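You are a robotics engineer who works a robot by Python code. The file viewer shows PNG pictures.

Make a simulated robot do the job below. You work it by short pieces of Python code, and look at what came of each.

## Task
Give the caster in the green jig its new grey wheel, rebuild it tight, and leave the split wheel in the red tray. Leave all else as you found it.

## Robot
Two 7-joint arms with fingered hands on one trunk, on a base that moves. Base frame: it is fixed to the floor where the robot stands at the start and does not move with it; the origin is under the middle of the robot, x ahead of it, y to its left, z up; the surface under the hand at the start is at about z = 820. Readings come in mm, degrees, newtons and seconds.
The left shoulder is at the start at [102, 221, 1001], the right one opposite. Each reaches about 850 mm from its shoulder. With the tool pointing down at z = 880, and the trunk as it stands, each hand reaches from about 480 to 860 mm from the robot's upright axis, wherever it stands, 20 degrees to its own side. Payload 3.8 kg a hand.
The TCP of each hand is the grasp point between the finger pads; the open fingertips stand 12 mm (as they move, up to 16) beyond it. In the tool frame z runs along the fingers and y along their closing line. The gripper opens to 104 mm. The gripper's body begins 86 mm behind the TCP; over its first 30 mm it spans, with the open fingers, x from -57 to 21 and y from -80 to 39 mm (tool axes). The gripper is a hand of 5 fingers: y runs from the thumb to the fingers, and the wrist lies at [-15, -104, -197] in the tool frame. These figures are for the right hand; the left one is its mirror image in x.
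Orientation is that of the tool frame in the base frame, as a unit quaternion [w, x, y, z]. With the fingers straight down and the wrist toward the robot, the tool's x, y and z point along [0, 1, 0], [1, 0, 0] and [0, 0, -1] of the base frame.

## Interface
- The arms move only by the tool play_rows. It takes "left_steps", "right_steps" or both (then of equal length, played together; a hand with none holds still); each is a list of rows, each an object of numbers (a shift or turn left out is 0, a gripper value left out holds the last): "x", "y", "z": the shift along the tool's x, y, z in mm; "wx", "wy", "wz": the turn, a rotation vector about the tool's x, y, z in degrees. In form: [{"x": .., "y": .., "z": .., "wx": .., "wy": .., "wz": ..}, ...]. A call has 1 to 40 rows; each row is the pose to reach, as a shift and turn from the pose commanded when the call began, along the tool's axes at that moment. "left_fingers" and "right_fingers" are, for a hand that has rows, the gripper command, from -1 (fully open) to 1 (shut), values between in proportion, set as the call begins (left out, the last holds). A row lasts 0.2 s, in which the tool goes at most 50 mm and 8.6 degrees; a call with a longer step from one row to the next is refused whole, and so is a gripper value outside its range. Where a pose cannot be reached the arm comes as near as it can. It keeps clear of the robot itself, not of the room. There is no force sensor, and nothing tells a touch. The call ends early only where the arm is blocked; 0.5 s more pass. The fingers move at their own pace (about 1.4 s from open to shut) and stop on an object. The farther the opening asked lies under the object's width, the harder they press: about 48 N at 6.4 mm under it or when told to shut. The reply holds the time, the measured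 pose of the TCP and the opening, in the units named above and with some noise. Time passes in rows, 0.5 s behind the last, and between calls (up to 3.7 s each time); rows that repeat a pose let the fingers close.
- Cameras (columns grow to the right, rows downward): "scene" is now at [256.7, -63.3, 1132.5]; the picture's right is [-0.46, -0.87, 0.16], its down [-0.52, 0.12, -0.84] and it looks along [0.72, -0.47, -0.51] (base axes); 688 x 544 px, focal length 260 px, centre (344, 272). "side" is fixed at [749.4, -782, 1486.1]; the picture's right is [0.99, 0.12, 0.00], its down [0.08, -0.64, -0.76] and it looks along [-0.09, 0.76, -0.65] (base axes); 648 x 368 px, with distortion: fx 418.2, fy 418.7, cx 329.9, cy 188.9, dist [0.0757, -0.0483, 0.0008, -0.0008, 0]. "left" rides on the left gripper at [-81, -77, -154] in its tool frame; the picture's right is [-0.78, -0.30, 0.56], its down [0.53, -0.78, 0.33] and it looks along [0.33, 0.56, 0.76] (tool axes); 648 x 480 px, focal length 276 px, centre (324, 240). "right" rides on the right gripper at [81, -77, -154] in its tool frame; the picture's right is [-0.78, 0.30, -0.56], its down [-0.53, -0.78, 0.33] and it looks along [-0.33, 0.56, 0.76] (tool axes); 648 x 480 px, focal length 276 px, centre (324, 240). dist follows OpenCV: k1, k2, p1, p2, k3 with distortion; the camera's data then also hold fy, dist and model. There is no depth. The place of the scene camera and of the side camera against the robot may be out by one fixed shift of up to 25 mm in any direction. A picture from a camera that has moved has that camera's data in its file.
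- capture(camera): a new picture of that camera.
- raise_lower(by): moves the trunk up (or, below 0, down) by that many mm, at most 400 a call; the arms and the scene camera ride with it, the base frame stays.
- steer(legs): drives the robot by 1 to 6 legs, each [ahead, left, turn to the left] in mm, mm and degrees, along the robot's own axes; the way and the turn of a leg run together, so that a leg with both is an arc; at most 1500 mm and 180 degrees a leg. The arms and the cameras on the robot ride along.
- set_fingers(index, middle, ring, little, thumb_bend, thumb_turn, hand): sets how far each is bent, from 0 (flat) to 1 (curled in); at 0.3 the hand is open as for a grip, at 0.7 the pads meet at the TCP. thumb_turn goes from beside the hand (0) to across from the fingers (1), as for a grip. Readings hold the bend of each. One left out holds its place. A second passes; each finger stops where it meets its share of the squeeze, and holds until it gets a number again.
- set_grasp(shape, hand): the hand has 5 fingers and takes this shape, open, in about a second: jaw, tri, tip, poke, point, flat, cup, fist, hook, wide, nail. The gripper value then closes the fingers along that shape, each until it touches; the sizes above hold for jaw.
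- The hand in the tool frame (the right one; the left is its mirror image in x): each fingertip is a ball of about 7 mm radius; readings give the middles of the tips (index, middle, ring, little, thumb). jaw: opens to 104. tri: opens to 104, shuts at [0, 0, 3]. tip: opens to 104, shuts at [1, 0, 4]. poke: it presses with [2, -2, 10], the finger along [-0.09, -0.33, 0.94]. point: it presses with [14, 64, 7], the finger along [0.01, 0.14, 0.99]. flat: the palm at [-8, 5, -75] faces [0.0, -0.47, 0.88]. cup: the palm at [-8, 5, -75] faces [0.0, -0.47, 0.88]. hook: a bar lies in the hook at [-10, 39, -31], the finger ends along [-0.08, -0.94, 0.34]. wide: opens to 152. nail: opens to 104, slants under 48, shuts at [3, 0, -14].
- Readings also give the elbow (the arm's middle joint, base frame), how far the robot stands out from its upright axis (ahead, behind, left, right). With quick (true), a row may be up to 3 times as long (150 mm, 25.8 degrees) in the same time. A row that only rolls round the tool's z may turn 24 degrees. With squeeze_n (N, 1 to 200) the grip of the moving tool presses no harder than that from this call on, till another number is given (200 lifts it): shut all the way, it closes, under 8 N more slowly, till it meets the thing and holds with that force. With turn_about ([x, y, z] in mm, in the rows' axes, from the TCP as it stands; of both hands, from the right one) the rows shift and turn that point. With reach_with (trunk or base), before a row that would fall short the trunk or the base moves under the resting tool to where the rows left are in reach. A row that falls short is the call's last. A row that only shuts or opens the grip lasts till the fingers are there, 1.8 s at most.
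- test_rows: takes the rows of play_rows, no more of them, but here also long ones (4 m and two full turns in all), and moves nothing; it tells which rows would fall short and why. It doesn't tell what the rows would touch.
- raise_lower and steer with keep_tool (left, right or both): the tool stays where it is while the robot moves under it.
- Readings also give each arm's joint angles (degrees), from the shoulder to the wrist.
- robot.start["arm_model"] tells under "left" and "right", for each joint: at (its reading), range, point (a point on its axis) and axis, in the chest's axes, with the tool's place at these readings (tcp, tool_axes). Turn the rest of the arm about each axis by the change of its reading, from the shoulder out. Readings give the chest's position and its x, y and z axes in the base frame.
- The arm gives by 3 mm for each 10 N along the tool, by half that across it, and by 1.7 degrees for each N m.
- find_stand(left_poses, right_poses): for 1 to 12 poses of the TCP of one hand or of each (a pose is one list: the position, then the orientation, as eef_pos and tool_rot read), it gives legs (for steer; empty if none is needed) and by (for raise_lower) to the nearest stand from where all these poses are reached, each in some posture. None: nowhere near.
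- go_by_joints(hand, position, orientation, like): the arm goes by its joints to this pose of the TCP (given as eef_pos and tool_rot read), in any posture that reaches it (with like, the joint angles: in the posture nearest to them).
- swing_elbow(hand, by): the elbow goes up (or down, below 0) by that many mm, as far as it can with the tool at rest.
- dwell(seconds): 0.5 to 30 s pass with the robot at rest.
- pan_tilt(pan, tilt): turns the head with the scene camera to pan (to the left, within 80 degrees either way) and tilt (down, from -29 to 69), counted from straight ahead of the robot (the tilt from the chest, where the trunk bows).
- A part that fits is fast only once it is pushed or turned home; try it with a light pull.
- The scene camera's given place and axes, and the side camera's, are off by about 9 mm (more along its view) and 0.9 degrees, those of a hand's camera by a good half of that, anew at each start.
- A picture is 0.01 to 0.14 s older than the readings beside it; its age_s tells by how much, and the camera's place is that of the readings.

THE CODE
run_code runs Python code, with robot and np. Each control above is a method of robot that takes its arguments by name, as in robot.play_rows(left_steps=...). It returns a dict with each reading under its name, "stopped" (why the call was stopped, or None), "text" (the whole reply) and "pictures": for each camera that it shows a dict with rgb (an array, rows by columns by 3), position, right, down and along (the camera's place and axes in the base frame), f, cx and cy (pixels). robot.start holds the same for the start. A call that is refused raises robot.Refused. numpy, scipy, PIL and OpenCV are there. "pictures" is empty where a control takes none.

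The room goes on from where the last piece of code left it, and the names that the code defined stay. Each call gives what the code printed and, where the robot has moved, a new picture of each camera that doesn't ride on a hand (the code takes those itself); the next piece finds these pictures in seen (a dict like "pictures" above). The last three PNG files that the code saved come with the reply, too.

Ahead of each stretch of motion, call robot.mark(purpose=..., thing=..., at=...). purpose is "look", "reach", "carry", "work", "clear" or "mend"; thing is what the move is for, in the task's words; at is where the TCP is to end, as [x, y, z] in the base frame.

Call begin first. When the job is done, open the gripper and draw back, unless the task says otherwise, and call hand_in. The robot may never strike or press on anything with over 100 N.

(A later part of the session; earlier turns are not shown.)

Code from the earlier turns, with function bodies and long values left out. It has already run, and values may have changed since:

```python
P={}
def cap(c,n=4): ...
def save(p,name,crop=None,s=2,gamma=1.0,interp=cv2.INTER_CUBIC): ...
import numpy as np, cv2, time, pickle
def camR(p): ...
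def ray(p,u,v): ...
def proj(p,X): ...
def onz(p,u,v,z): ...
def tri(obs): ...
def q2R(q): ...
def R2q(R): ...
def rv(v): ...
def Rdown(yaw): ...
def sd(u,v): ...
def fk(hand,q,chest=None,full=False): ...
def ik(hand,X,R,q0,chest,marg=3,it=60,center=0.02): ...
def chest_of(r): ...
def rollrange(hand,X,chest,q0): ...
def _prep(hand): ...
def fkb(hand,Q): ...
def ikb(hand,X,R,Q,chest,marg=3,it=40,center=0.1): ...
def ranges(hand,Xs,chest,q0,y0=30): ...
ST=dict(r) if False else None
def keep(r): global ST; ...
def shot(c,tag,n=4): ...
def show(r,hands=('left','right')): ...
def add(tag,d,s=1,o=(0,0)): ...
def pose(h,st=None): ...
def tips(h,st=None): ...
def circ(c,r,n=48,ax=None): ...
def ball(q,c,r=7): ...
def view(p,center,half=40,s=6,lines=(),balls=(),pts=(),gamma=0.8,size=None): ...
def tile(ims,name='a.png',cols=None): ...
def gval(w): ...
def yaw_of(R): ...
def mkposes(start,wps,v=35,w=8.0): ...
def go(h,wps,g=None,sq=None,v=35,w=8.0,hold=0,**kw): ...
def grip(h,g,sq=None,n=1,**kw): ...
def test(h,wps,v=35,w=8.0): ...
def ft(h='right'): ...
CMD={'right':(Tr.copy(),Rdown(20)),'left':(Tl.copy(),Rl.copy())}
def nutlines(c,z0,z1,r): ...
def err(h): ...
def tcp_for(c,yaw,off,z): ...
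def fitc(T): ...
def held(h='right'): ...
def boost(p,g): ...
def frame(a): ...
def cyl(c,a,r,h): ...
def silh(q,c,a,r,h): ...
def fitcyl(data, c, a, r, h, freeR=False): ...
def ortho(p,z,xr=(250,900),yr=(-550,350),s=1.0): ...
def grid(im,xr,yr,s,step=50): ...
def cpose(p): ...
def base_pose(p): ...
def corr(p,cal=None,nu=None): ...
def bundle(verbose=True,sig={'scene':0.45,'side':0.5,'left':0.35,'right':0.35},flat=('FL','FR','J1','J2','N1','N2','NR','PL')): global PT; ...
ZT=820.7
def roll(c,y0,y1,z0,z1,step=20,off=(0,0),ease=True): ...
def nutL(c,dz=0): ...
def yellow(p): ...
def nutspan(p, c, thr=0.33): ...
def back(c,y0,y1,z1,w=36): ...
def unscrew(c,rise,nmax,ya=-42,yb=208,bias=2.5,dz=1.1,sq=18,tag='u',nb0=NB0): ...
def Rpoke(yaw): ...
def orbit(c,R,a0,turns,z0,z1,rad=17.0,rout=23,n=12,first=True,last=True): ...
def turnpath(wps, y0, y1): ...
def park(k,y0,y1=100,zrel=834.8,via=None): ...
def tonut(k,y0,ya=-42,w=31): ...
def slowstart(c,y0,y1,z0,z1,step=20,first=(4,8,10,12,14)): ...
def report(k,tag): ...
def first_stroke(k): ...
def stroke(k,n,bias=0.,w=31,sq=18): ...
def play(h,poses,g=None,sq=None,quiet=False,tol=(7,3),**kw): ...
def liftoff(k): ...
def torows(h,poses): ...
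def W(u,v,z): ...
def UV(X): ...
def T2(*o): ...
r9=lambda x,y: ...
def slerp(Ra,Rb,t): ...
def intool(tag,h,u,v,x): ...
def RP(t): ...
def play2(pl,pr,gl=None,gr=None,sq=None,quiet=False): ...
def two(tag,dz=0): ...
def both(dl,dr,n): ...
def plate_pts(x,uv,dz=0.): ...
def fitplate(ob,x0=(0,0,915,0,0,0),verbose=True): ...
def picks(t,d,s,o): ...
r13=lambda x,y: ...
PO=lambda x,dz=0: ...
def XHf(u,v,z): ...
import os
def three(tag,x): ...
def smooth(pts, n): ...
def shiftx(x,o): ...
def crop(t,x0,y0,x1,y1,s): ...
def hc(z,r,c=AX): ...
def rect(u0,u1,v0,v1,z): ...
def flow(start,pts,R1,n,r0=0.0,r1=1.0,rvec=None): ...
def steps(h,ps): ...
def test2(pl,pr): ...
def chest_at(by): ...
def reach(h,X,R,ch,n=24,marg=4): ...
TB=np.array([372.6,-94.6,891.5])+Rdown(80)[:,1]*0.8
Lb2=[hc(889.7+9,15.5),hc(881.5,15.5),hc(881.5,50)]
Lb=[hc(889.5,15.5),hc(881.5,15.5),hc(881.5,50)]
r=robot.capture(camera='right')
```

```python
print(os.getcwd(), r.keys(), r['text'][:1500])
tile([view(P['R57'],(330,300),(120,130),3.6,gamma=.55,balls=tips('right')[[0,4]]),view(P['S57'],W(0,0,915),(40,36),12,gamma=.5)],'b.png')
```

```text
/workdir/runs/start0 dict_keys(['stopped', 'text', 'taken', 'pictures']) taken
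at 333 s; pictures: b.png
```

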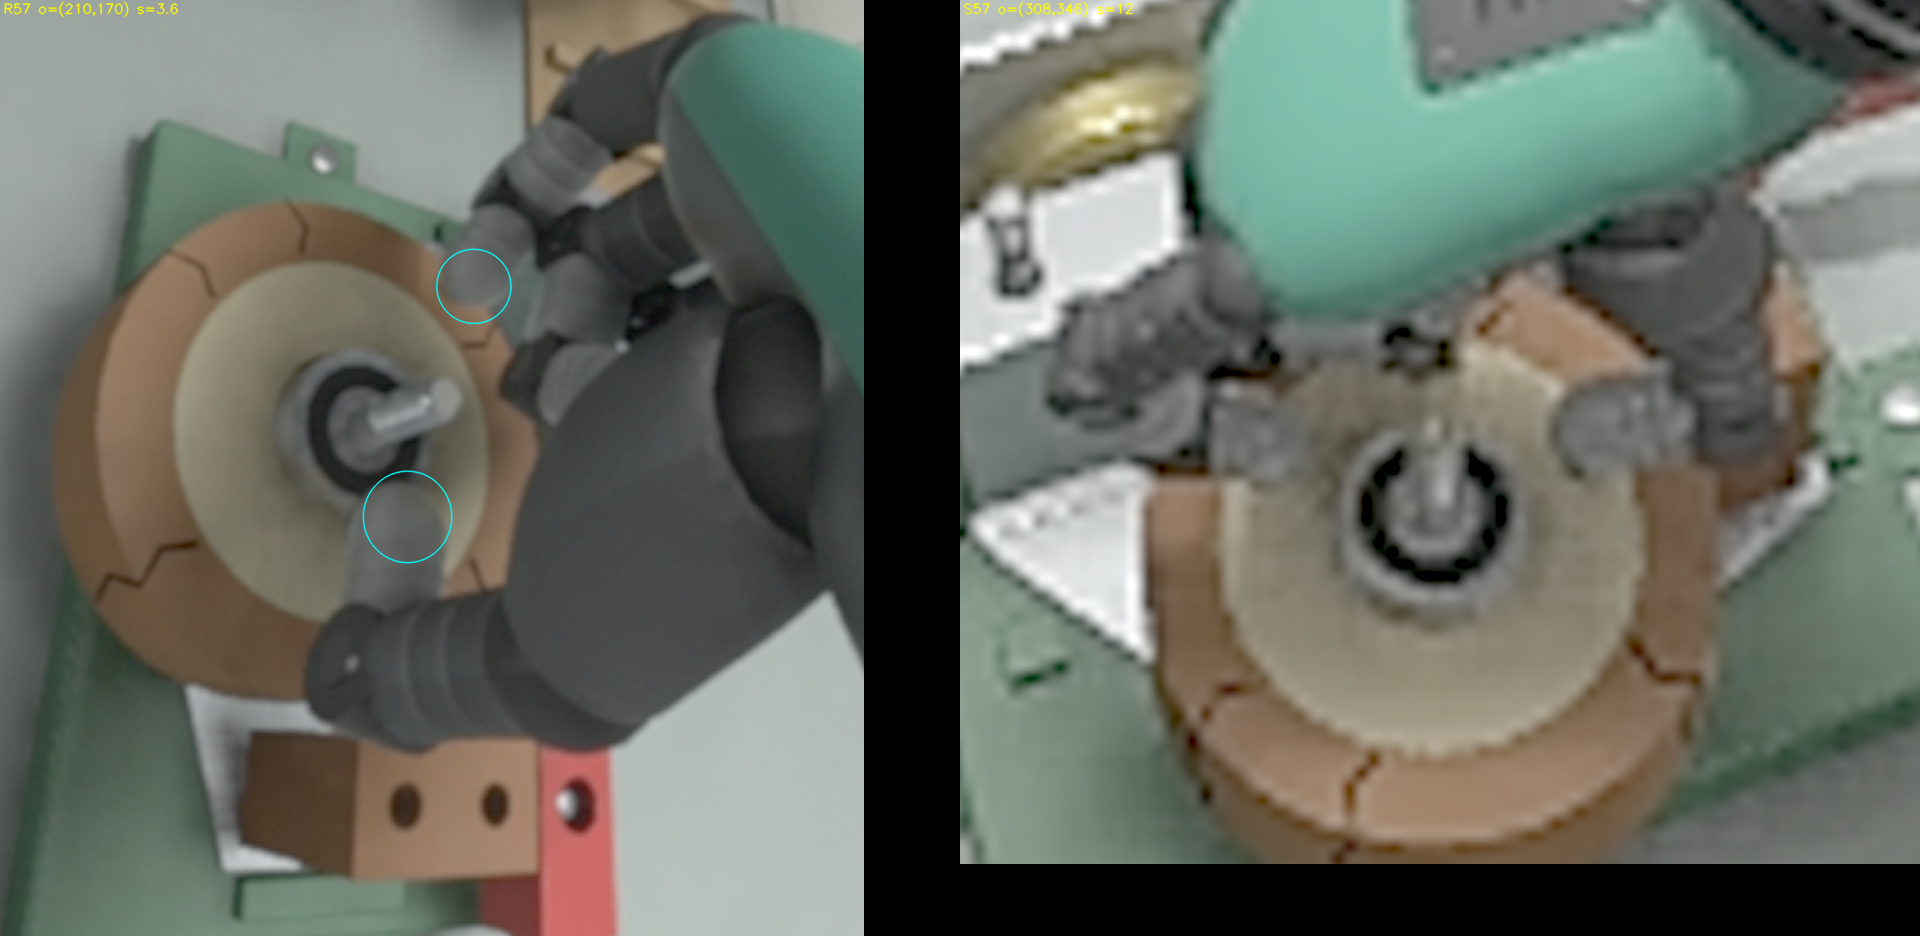

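```python
def ontool(p,u,v,xt,h='right'):
    X,R=pose(h,p['st']);o,d=ray(corr(p),u,v);o=R.T@(o-X);d=R.T@d;return o+d*(xt-o[0])/d[0]
for xt in (7,9,11):
    print(xt,'thumb IP',ontool(P['R57'],210+352/3.6,170+662/3.6,xt),'index DIP',ontool(P['R57'],210+497/3.6,170+188/3.6,xt-1))
X,R=pose('right')
p,e=tri([(corr(P['R57']),210+365/3.6,170+675/3.6),(corr(P['S57']),308+(1735-960)/12,346+425/12),(corr(P['SD56']),168+320/14,146+515/14)]);print(R.T@(p-X),e)
print(robot.test_rows(right_steps=[{'z':0.1}])['text'])
```

```text
7 thumb IP [  7.   -48.06 -24.08] index DIP [  6.    42.56 -18.49]
9 thumb IP [  9.   -48.9  -27.71] index DIP [  8.    39.15 -22.23]
11 thumb IP [ 11.   -49.74 -31.35] index DIP [ 10.    35.74 -25.97]
[  0.95 -47.16 -18.14] [0.31 1.87 2.15]
every row is in reach
right fingertips at the last pose, as now bent (base frame): [[376.0, -70.0, 915.0], [381.0, -100.0, 953.0], [396.0, -105.0, 960.0], [407.0, -108.0, 966.0], [368.0, -117.0, 919.0]]
at 333 s; pictures: scene, side
```

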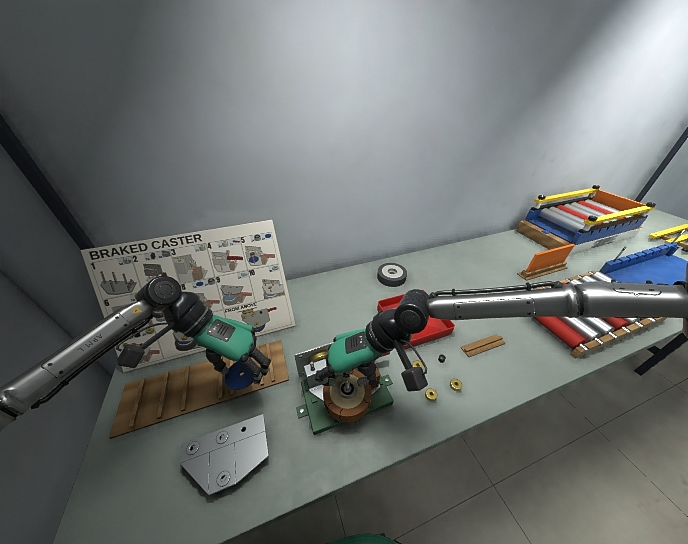

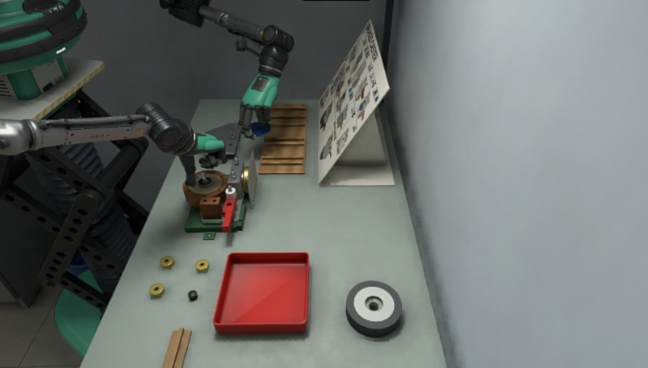

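```python
RN=Rdown(80)@rv([-5,0,0])
mid=RN@np.array([0.85,1.2,-14]);ni=RN@np.array([0.4,23,-2.1]);nt=RN@np.array([1.3,-19,-7.3])
TN=np.array([372.6-mid[0],-94.6-mid[1],881.5-1.3-ni[2]]);print(TN,TN+ni,TN+nt)
robot.mark(purpose='reach',thing='upper bearing of the caster',at=[float(a) for a in TN])
go('right',[(TN+[0,0,10],RN,6),(TN+[0,0,3],None,3.5),(TN,None,1.5)]);ft('right');print(tips('right')[[0,4]])
grip('right',1,8,n=3);ft('right');print(tips('right')[[0,4]])
shot('right','R58');shot('left','L58');shot('scene','S58')
tile([view(P['R58'],W(0,0,890),(60,55),8,gamma=.6,lines=Lb,balls=tips('right')[[0,4]]),view(P['S58'],W(0,0,890),(32,29),15,gamma=.6,lines=Lb,balls=tips('right')[[0,4]])],'a.png')
```

```text
[373.44 -94.72 876.1 ] [376.99 -72.27 880.2 ] [ 368.76 -113.76  881.72]
right t 335.3 pos [372.7 -94.2 877.4] yaw 79.9 err [-0.74  0.52  1.3 ] [-0.05 -0.01 -0.11] w 41.9 
right tips [[0.4, 27.8, -13.9], [-8.9, -3.7, -46.9], [-25.3, -6.7, -55.0], [-36.1, -7.2, -60.8], [1.1, -28.0, -14.9]] bend [0.63, 0.93, 0.95, 0.96, 0.42, 1.0] q [73.0, 57.0, -105.2, 109.0, 99.6, -28.6, -44.3]
[[ 376.95  -68.04  893.65]
 [ 366.49 -122.73  889.83]]
right t 337.8 pos [372.2 -93.8 877.1] yaw 79.9 err [-1.24  0.92  1.  ] [ 0.08  0.2  -0.1 ] w 28.5 
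right tips [[1.4, 22.5, -14.0], [-8.4, -3.0, -54.6], [-25.4, -6.9, -62.3], [-36.2, -8.0, -69.0], [1.9, -21.6, -14.7]] bend [0.71, 0.98, 1.0, 1.0, 0.5, 1.0] q [72.9, 57.0, -105.1, 109.0, 99.9, -28.6, -44.6]
[[ 374.59  -72.71  893.03]
 [ 366.38 -115.93  889.85]]
at 338 s; pictures: scene, side, a.png
```

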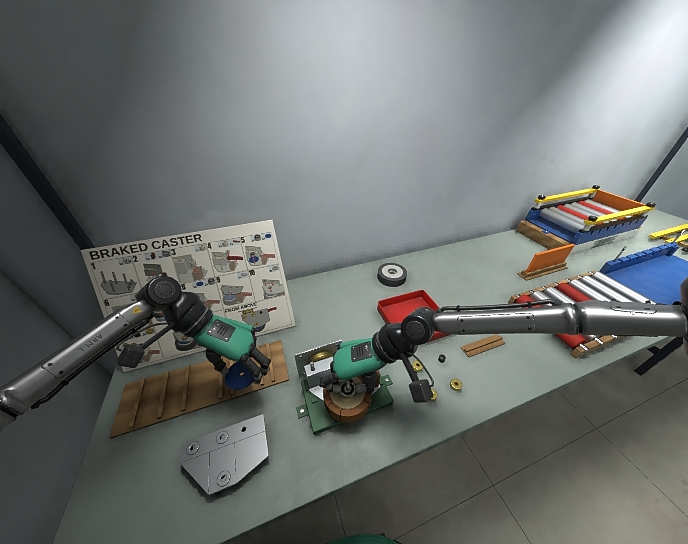

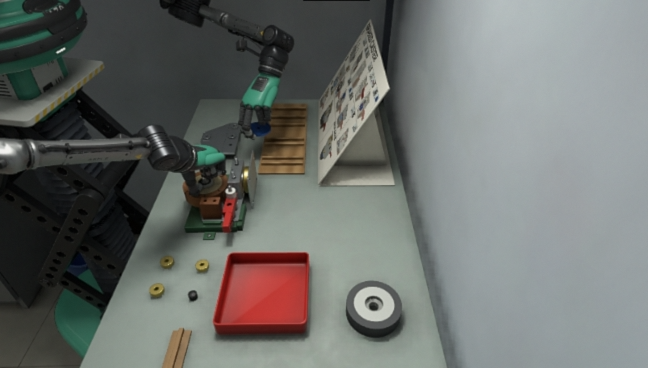

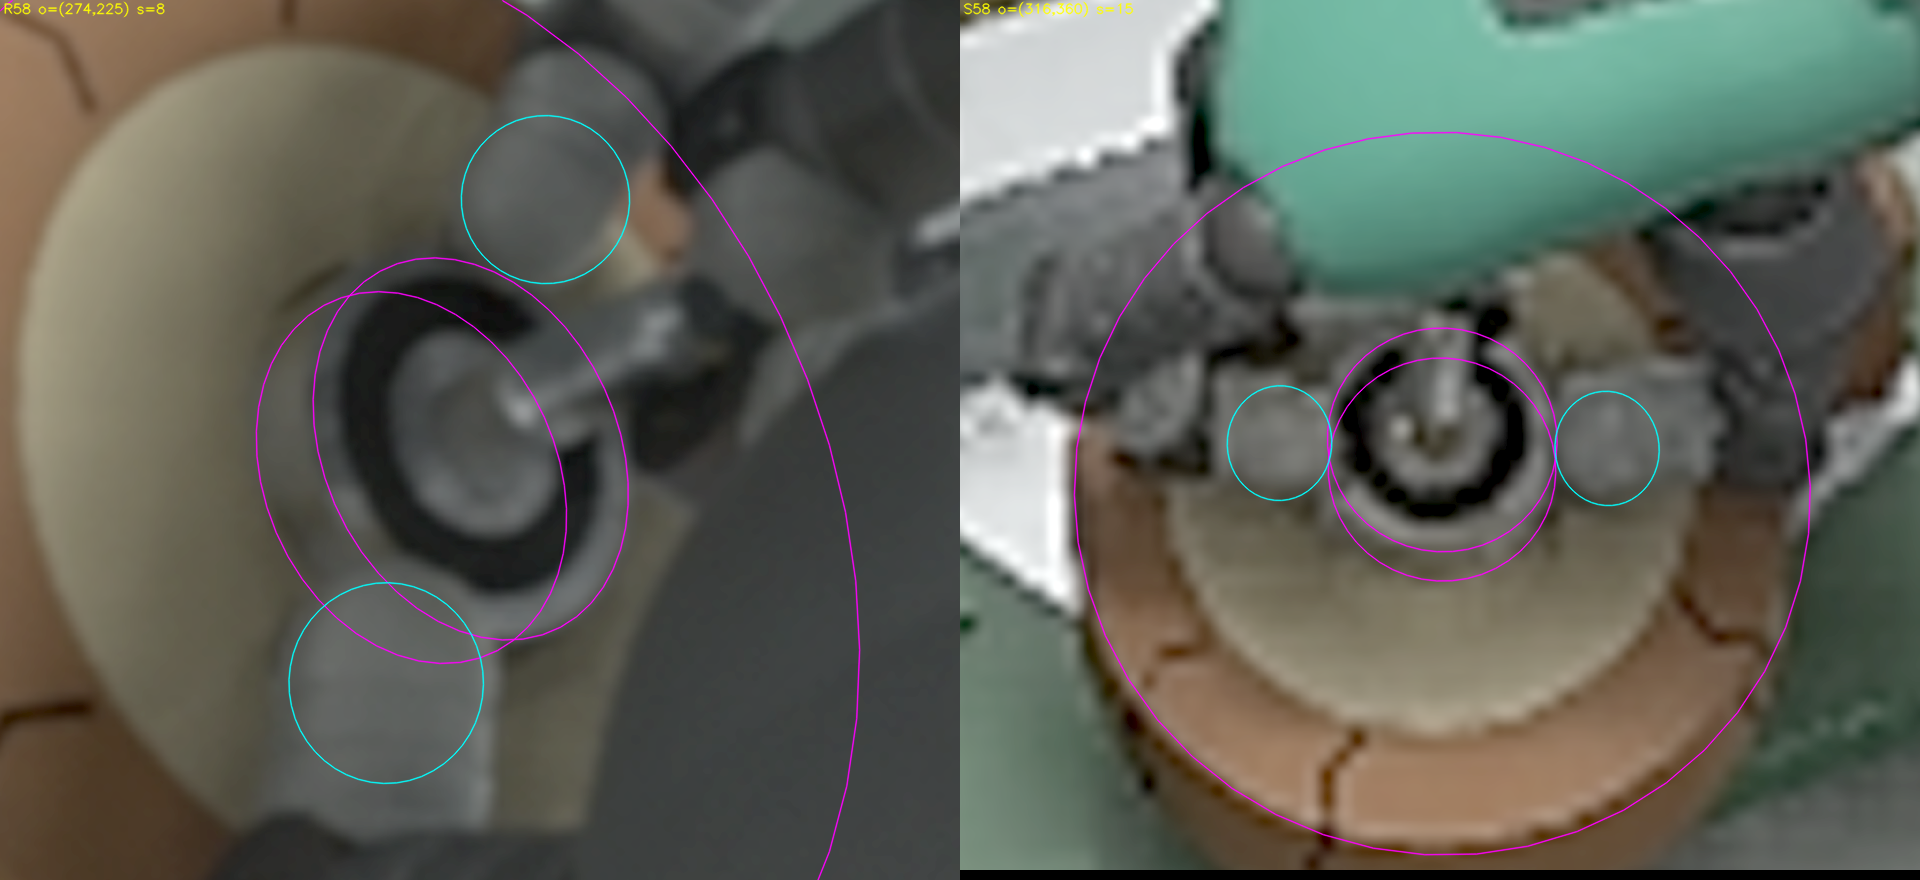

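```python
robot.mark(purpose='carry',thing='upper bearing, off the axle',at=[float(a) for a in TN+[0,0,18]])
go('right',[(TN+[0,0,3],None,1.5),(TN+[0,0,18],None,3)]);ft('right');print(tips('right')[[0,4]])
shot('right','R59');shot('left','L59');shot('scene','S59');shot('side','SD59')
Lb2=[hc(889.5+17,15.5),hc(881.5,15.5)]
tile([view(P['R59'],W(0,0,900),(60,55),8,gamma=.6,lines=Lb2,balls=tips('right')[[0,4]]),view(P['L59'],W(0,0,895),(40,36.5),12,gamma=.6,lines=Lb2,balls=tips('right')[[0,4]])],'a.png')
```

```text
right t 339.6 pos [372.7 -93.8 894.1] yaw 79.9 err [-0.74  0.92 -0.  ] [ 0.06 -0.02 -0.11] w 28.0 
right tips [[1.4, 22.5, -14.0], [-9.1, -1.7, -58.0], [-25.4, -5.1, -65.2], [-37.3, -4.0, -70.4], [1.9, -21.6, -14.7]] bend [0.71, 1.0, 1.0, 1.0, 0.5, 1.0] q [76.7, 58.2, -106.7, 111.4, 100.2, -29.3, -42.6]
[[ 375.04  -72.71  910.03]
 [ 366.82 -115.93  906.84]]
at 340 s; pictures: scene, side, a.png
```

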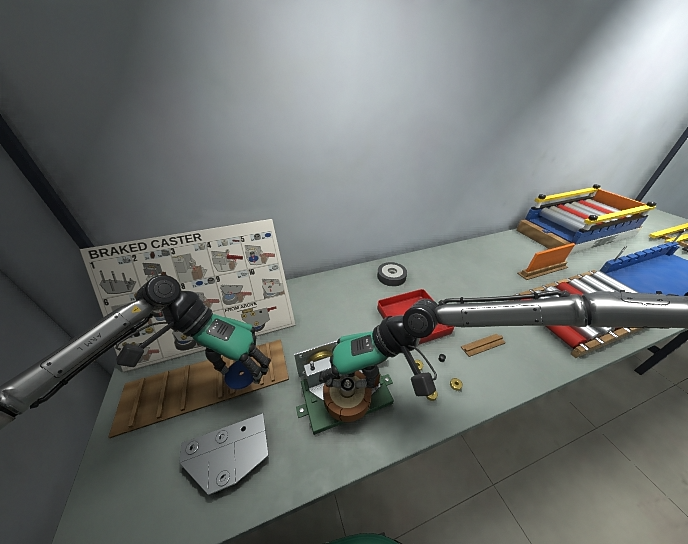

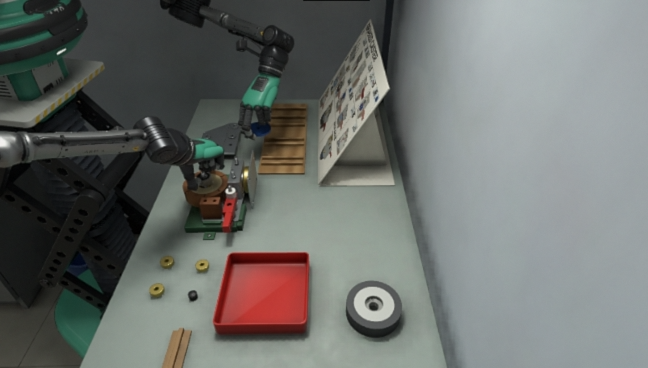

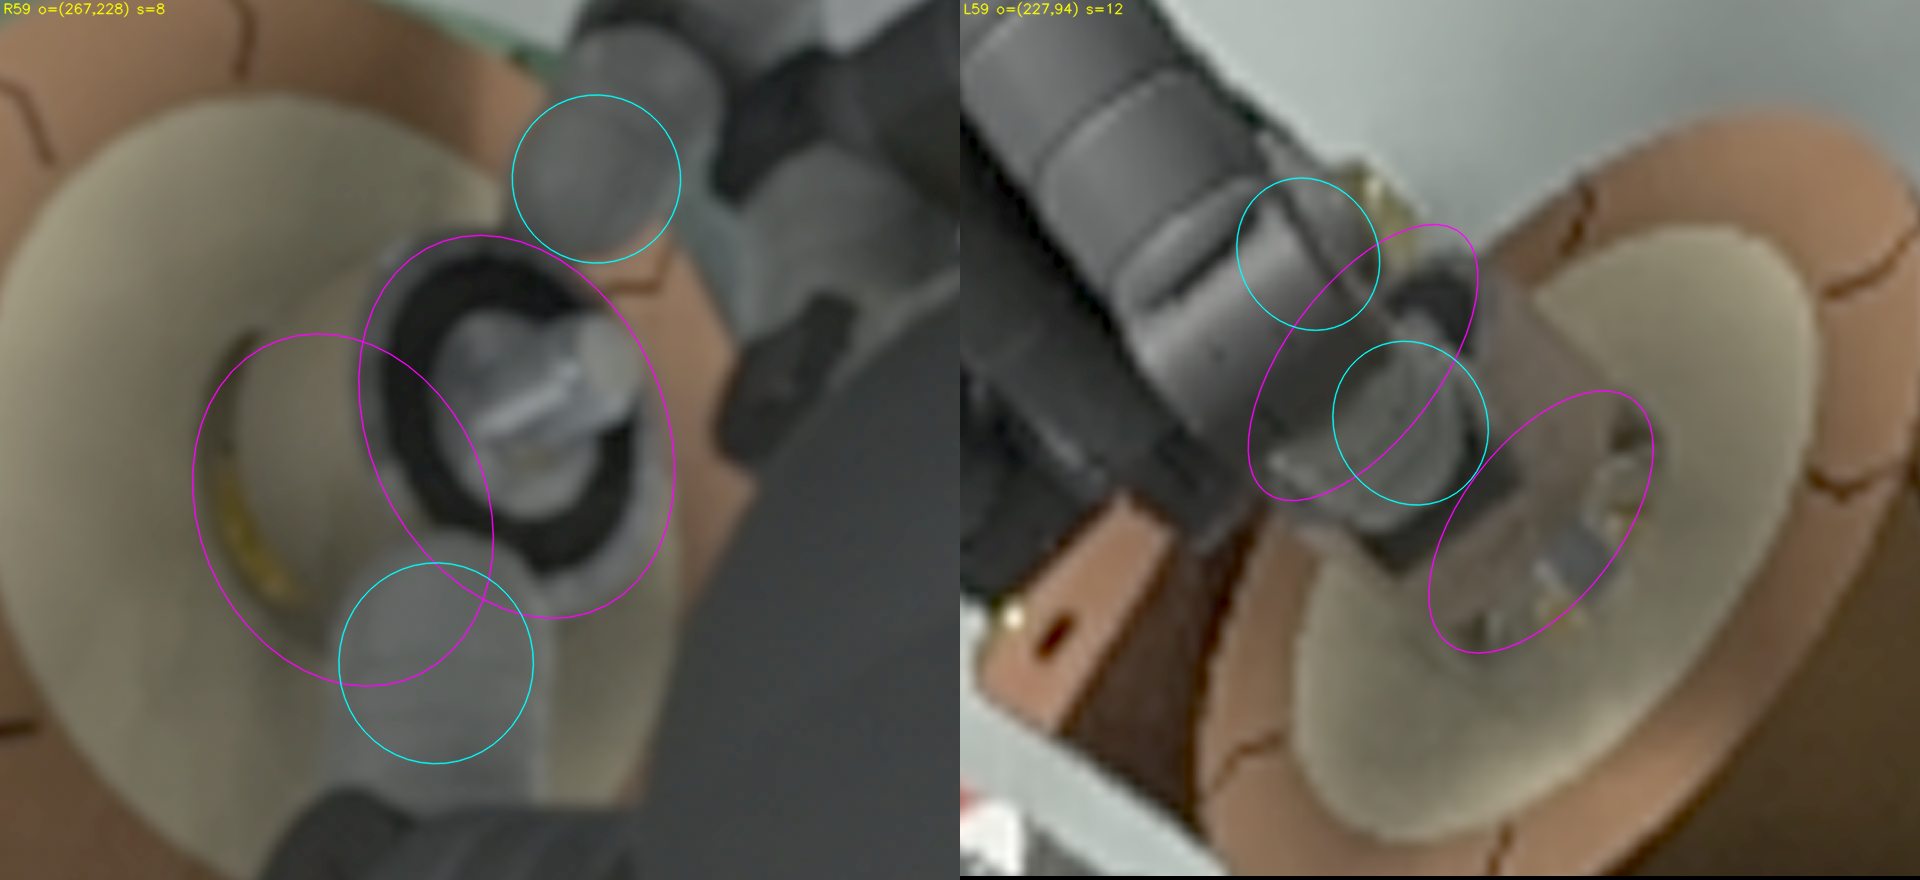

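```python
BP=np.array([545.,-150.])
TP=np.r_[BP+(TN[:2]-[372.6,-94.6]),0]
robot.mark(purpose='carry',thing='upper bearing, to the bench',at=[float(TP[0]),float(TP[1]),826])
ps=mkposes(CMD['right'],[(TN+[0,0,48],None,6)])
ps+=flow(ps[-1],[TN+[0,0,70],[430,-120,945],[TP[0],TP[1],935],[TP[0],TP[1],842]],None,16)
print(steps('right',ps))
play('right',ps);ft('right')
shot('right','R60');shot('left','L60');shot('scene','S60');shot('side','SD60')
cb=np.array([BP[0],BP[1],842+889.5-877.1]);Lb2=[circ(cb,15.5),circ(cb-[0,0,16],15.5),circ([*BP,ZT],15.5)]
tile([view(P['R60'],cb,(60,55),8,gamma=.6,lines=Lb2),view(P['SD60'],cb,(32,29),15,gamma=.8,lines=Lb2)],'a.png')
tile([view(P['L60'],W(0,0,885),(40,36.5),12,gamma=.6),view(P['S60'],W(0,0,885),(32,29),15,gamma=.8)],'b.png')
```

```text
(np.float64(29.9), np.float64(0.0))
right t 344.0 pos [ 545.5 -150.2  842.4] yaw 79.9 err [-0.34 -0.08  0.4 ] [ 0.19  0.08 -0.1 ] w 27.8 
right tips [[1.4, 22.5, -14.0], [-9.1, -1.7, -58.0], [-25.4, -5.1, -65.2], [-37.3, -4.0, -70.4], [1.9, -21.6, -14.7]] bend [0.71, 1.0, 1.0, 1.0, 0.5, 1.0] q [66.2, 34.2, -90.0, 54.8, 127.1, -50.9, -82.9]
at 344 s; pictures: scene, side, a.png, b.png
```

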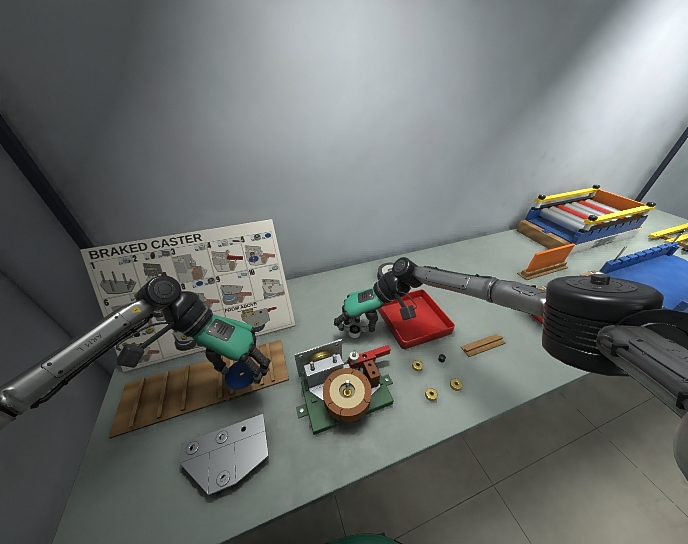

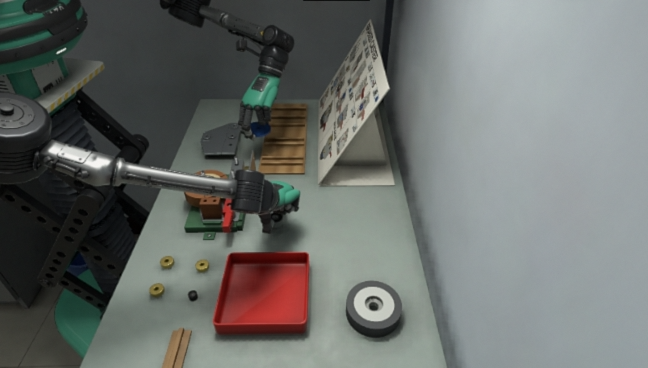

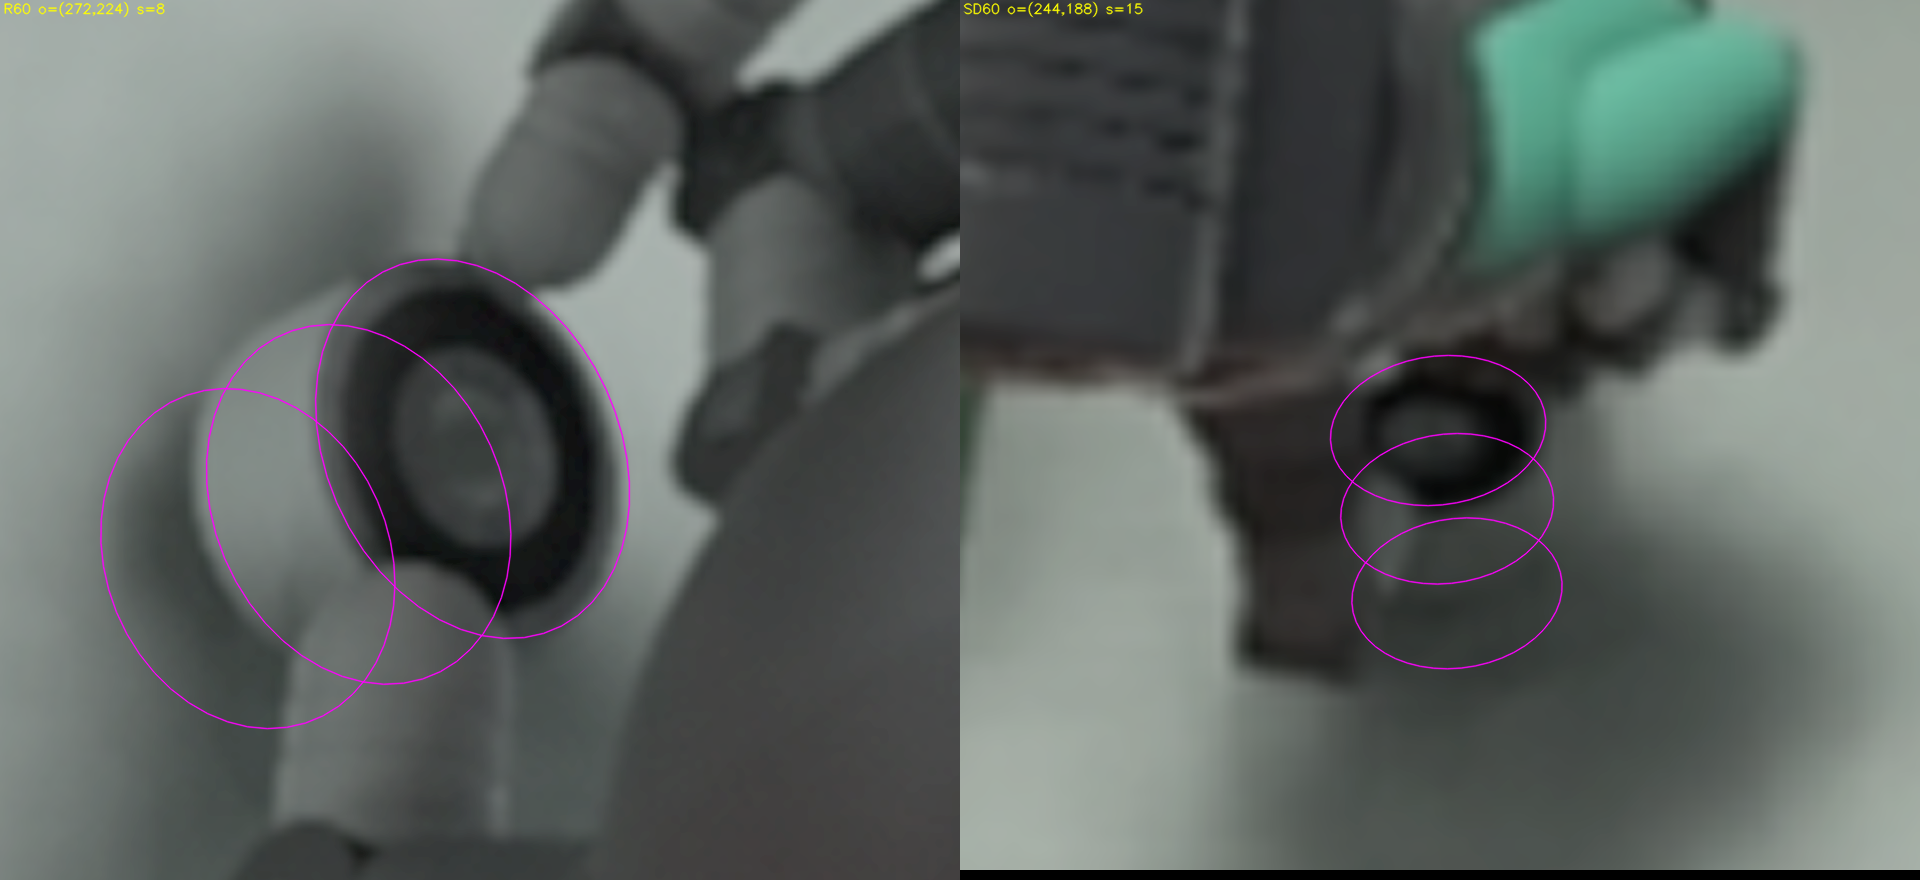

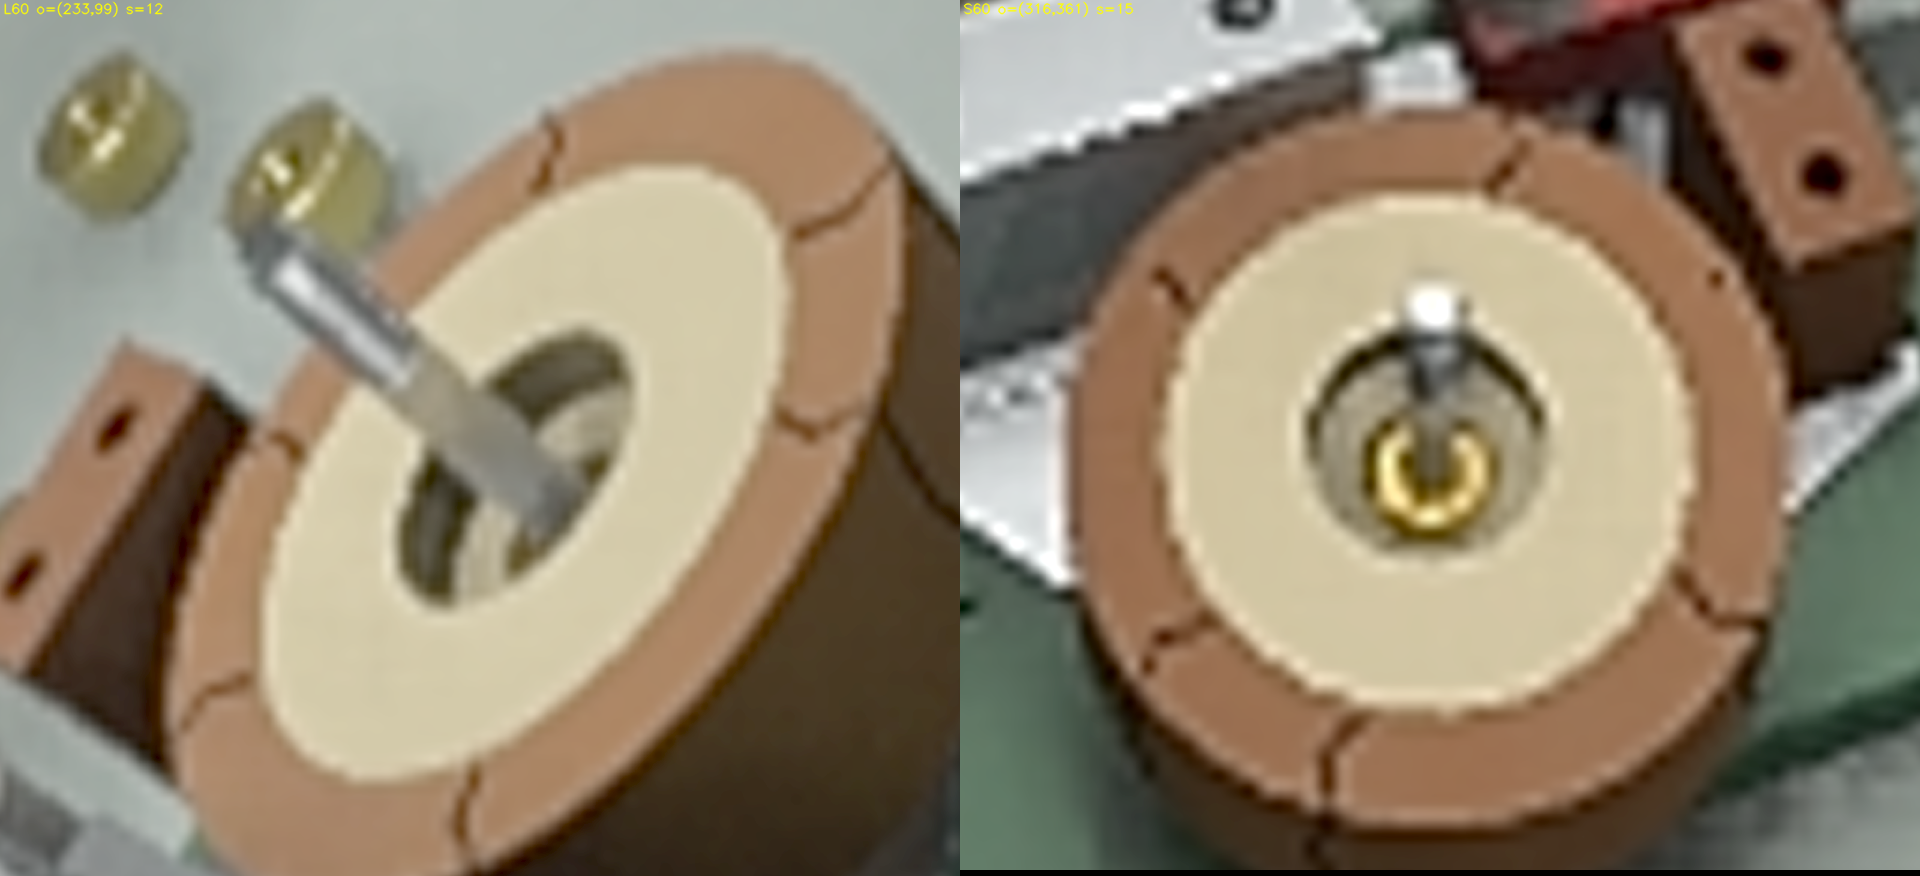

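```python
go('right',[([TP[0],TP[1],829],None,6.5),([TP[0],TP[1],825],None,2)])
robot.mark(purpose='clear',thing='upper bearing on the bench',at=[float(TP[0]),float(TP[1]),860])
grip('right',gval(44),8,n=1);ft('right');shot('right','R61')
robot.mark(purpose='reach',thing='split wheel',at=[372.6,-94.6,877])
ps=flow(CMD['right'],[[TP[0],TP[1],880],[TP[0]-10,TP[1]+3,950],[420,-110,955],[372.6,-94.6,950],[372.6,-94.6,922]],80,15,0.2,0.9);print(steps('right',ps))
play('right',ps,sq=20)
keep(robot.set_grasp(shape='tri',hand='right'))
keep(robot.set_fingers(index=0.25,middle=0.25,thumb_bend=0.27,hand='right'));ft('right');print(tips('right')[[0,1,4]])
shot('right','R62');shot('left','L62');shot('scene','S62');shot('side','SD62')
Lw=[hc(881.5,50),hc(852.5,50),rect(55,76,5,43,887),rect(-71,10,53,80,893.9)]
tile([view(P['R62'],W(0,0,890),(130,120),3.7,gamma=.7,lines=Lw,balls=tips('right')[[0,1,4]]),view(P['SD62'],[BP[0],BP[1],830],(24,22),20,lines=[circ([*BP,ZT],15),circ([*BP,ZT+17],15)])],'a.png')
```

```text
right t 345.1 pos [ 545.9 -150.6  825.1] yaw 79.9 err [ 0.06 -0.48  0.1 ] [ 0.06 -0.02 -0.11] w 27.4 
right t 346.6 pos [ 546.7 -151.5  824.5] yaw 79.9 err [ 0.86 -1.38 -0.5 ] [ 0.06 -0.02 -0.11] w 42.8 
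right tips [[0.5, 29.9, -14.5], [-8.9, -4.3, -46.4], [-24.7, -7.0, -58.6], [-36.4, -7.7, -63.0], [0.6, -30.0, -15.2]] bend [0.62, 0.93, 0.97, 0.97, 0.4, 1.0] q [64.2, 31.6, -88.8, 50.1, 127.4, -51.3, -85.7]
(np.float64(37.1), np.float64(0.6))
right t 349.9 pos [371.7 -93.4 922.4] yaw 79.8 err [-0.9  1.2  0.4] [ 0.1  -0.12 -0.21] w 42.9 
right tips [[7.0, 66.4, -0.2], [-11.6, 67.9, 3.0], [-25.5, -7.2, -56.3], [-35.6, -7.6, -61.8], [-0.6, -61.6, 1.7]] bend [0.25, 0.25, 0.95, 0.96, 0.34, 0.97] q [82.1, 57.7, -107.0, 114.9, 93.2, -35.5, -31.3]
[[ 376.88  -26.81  923.13]
 [ 395.47  -28.63  920.  ]
 [ 361.68 -154.13  920.96]]
at 352 s; pictures: scene, side, a.png
```

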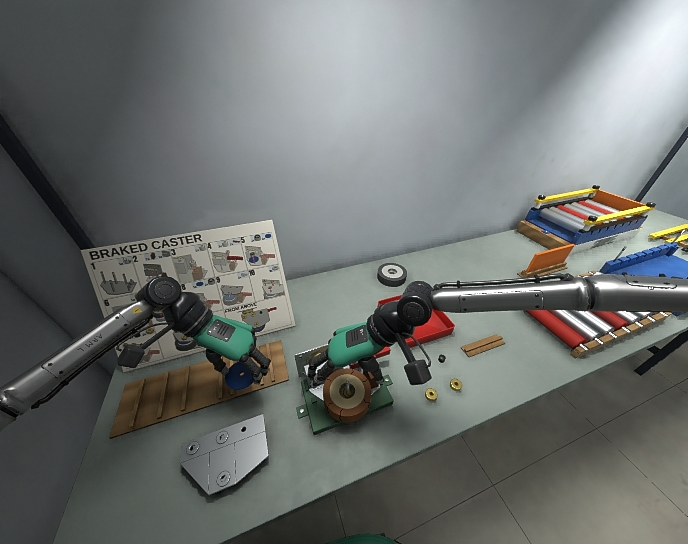

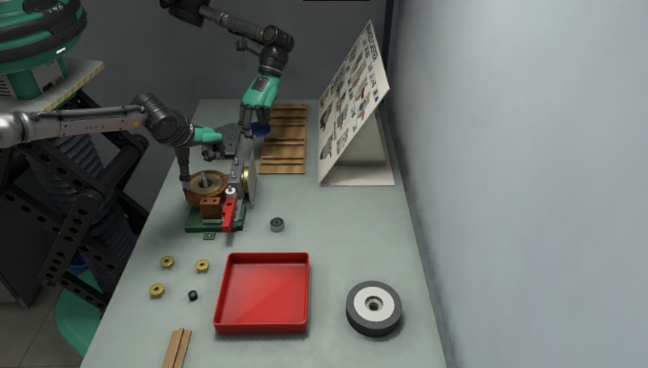

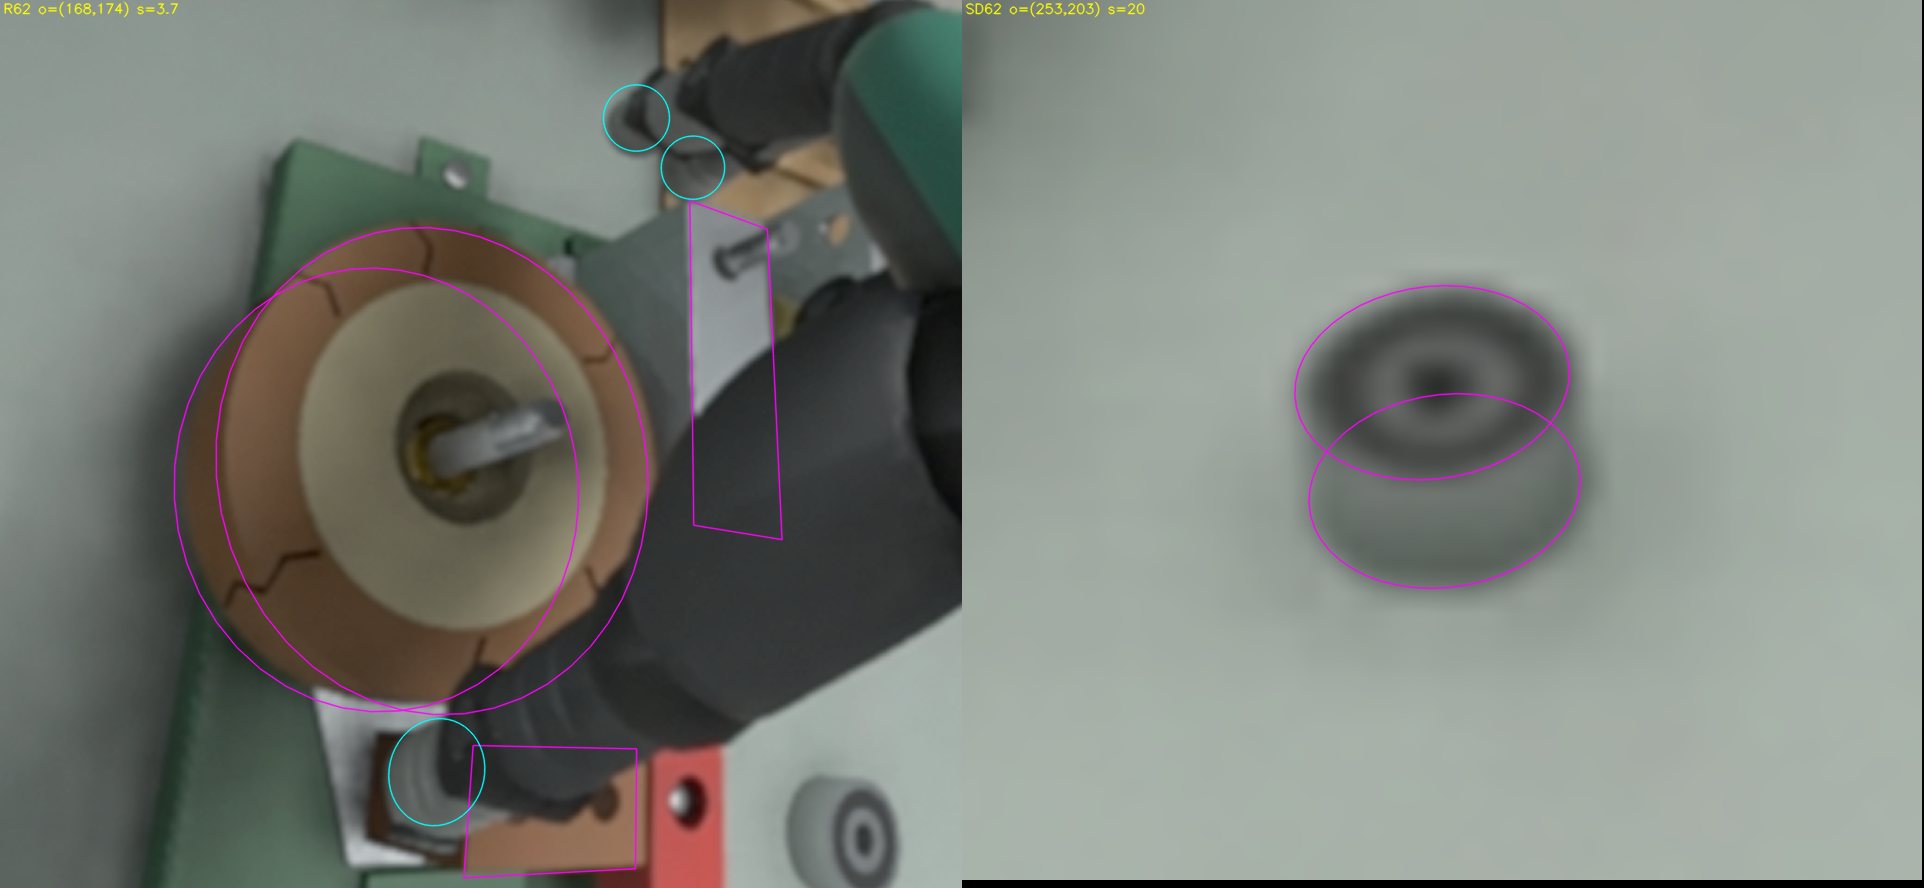

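```python
TW=np.array([372.6,-94.6,876.])
go('right',[(TW+[0,0,14],80,11),(TW,None,5)])
grip('right',1,20,n=2);ft('right');print(tips('right')[[0,1,4]],ST['right_shape'])
robot.mark(purpose='carry',thing='split wheel, off the axle',at=[372.6,-94.6,890])
go('right',[(TW+[0,0,3],None,1.5),(TW+[0,0,14],None,3)]);ft('right')
shot('right','R63');shot('left','L63');shot('scene','S63');shot('side','SD63')
Lw=[hc(881.5+14,50),hc(852.5+14,50)]
tile([view(P['R63'],W(0,0,890),(130,120),3.7,gamma=.7,lines=Lw,balls=tips('right')[[0,1,4]]),view(P['L63'],W(0,0,880),(60,55),8,gamma=.6,lines=Lw,balls=tips('right')[[0,1,4]])],'a.png')
```

```text
right t 353.6 pos [372.4 -93.9 874.2] yaw 79.8 err [-0.2  0.7 -1.8] [ 0.1  -0.12 -0.21] w 113.1 
right t 355.1 pos [372.8 -94.7 874.8] yaw 79.8 err [ 0.2 -0.1 -1.2] [-0.02 -0.23 -0.21] w 89.8 
right tips [[8.5, 55.2, 3.0], [-9.9, 56.3, 4.1], [-24.1, -7.1, -62.6], [-36.4, -7.8, -68.4], [-0.1, -52.1, 3.1]] bend [0.34, 0.33, 1.0, 1.0, 0.42, 0.98] q [78.6, 54.3, -110.3, 109.9, 92.4, -30.2, -34.0]
[[ 374.23  -38.87  871.79]
 [ 392.54  -41.05  870.76]
 [ 363.67 -145.99  871.68]] tri
right t 356.8 pos [372.4 -94.  890.4] yaw 79.8 err [-0.2  0.6  0.4] [ 0.09 -0.24 -0.21] w 90.1 
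right tips [[8.5, 55.2, 3.0], [-9.9, 56.3, 4.1], [-25.2, -4.7, -65.4], [-37.0, -5.5, -69.8], [-0.1, -52.1, 3.1]] bend [0.34, 0.32, 1.0, 1.0, 0.43, 0.98] q [79.9, 55.5, -109.4, 111.6, 92.8, -31.8, -33.3]
at 357 s; pictures: scene, side, a.png
```

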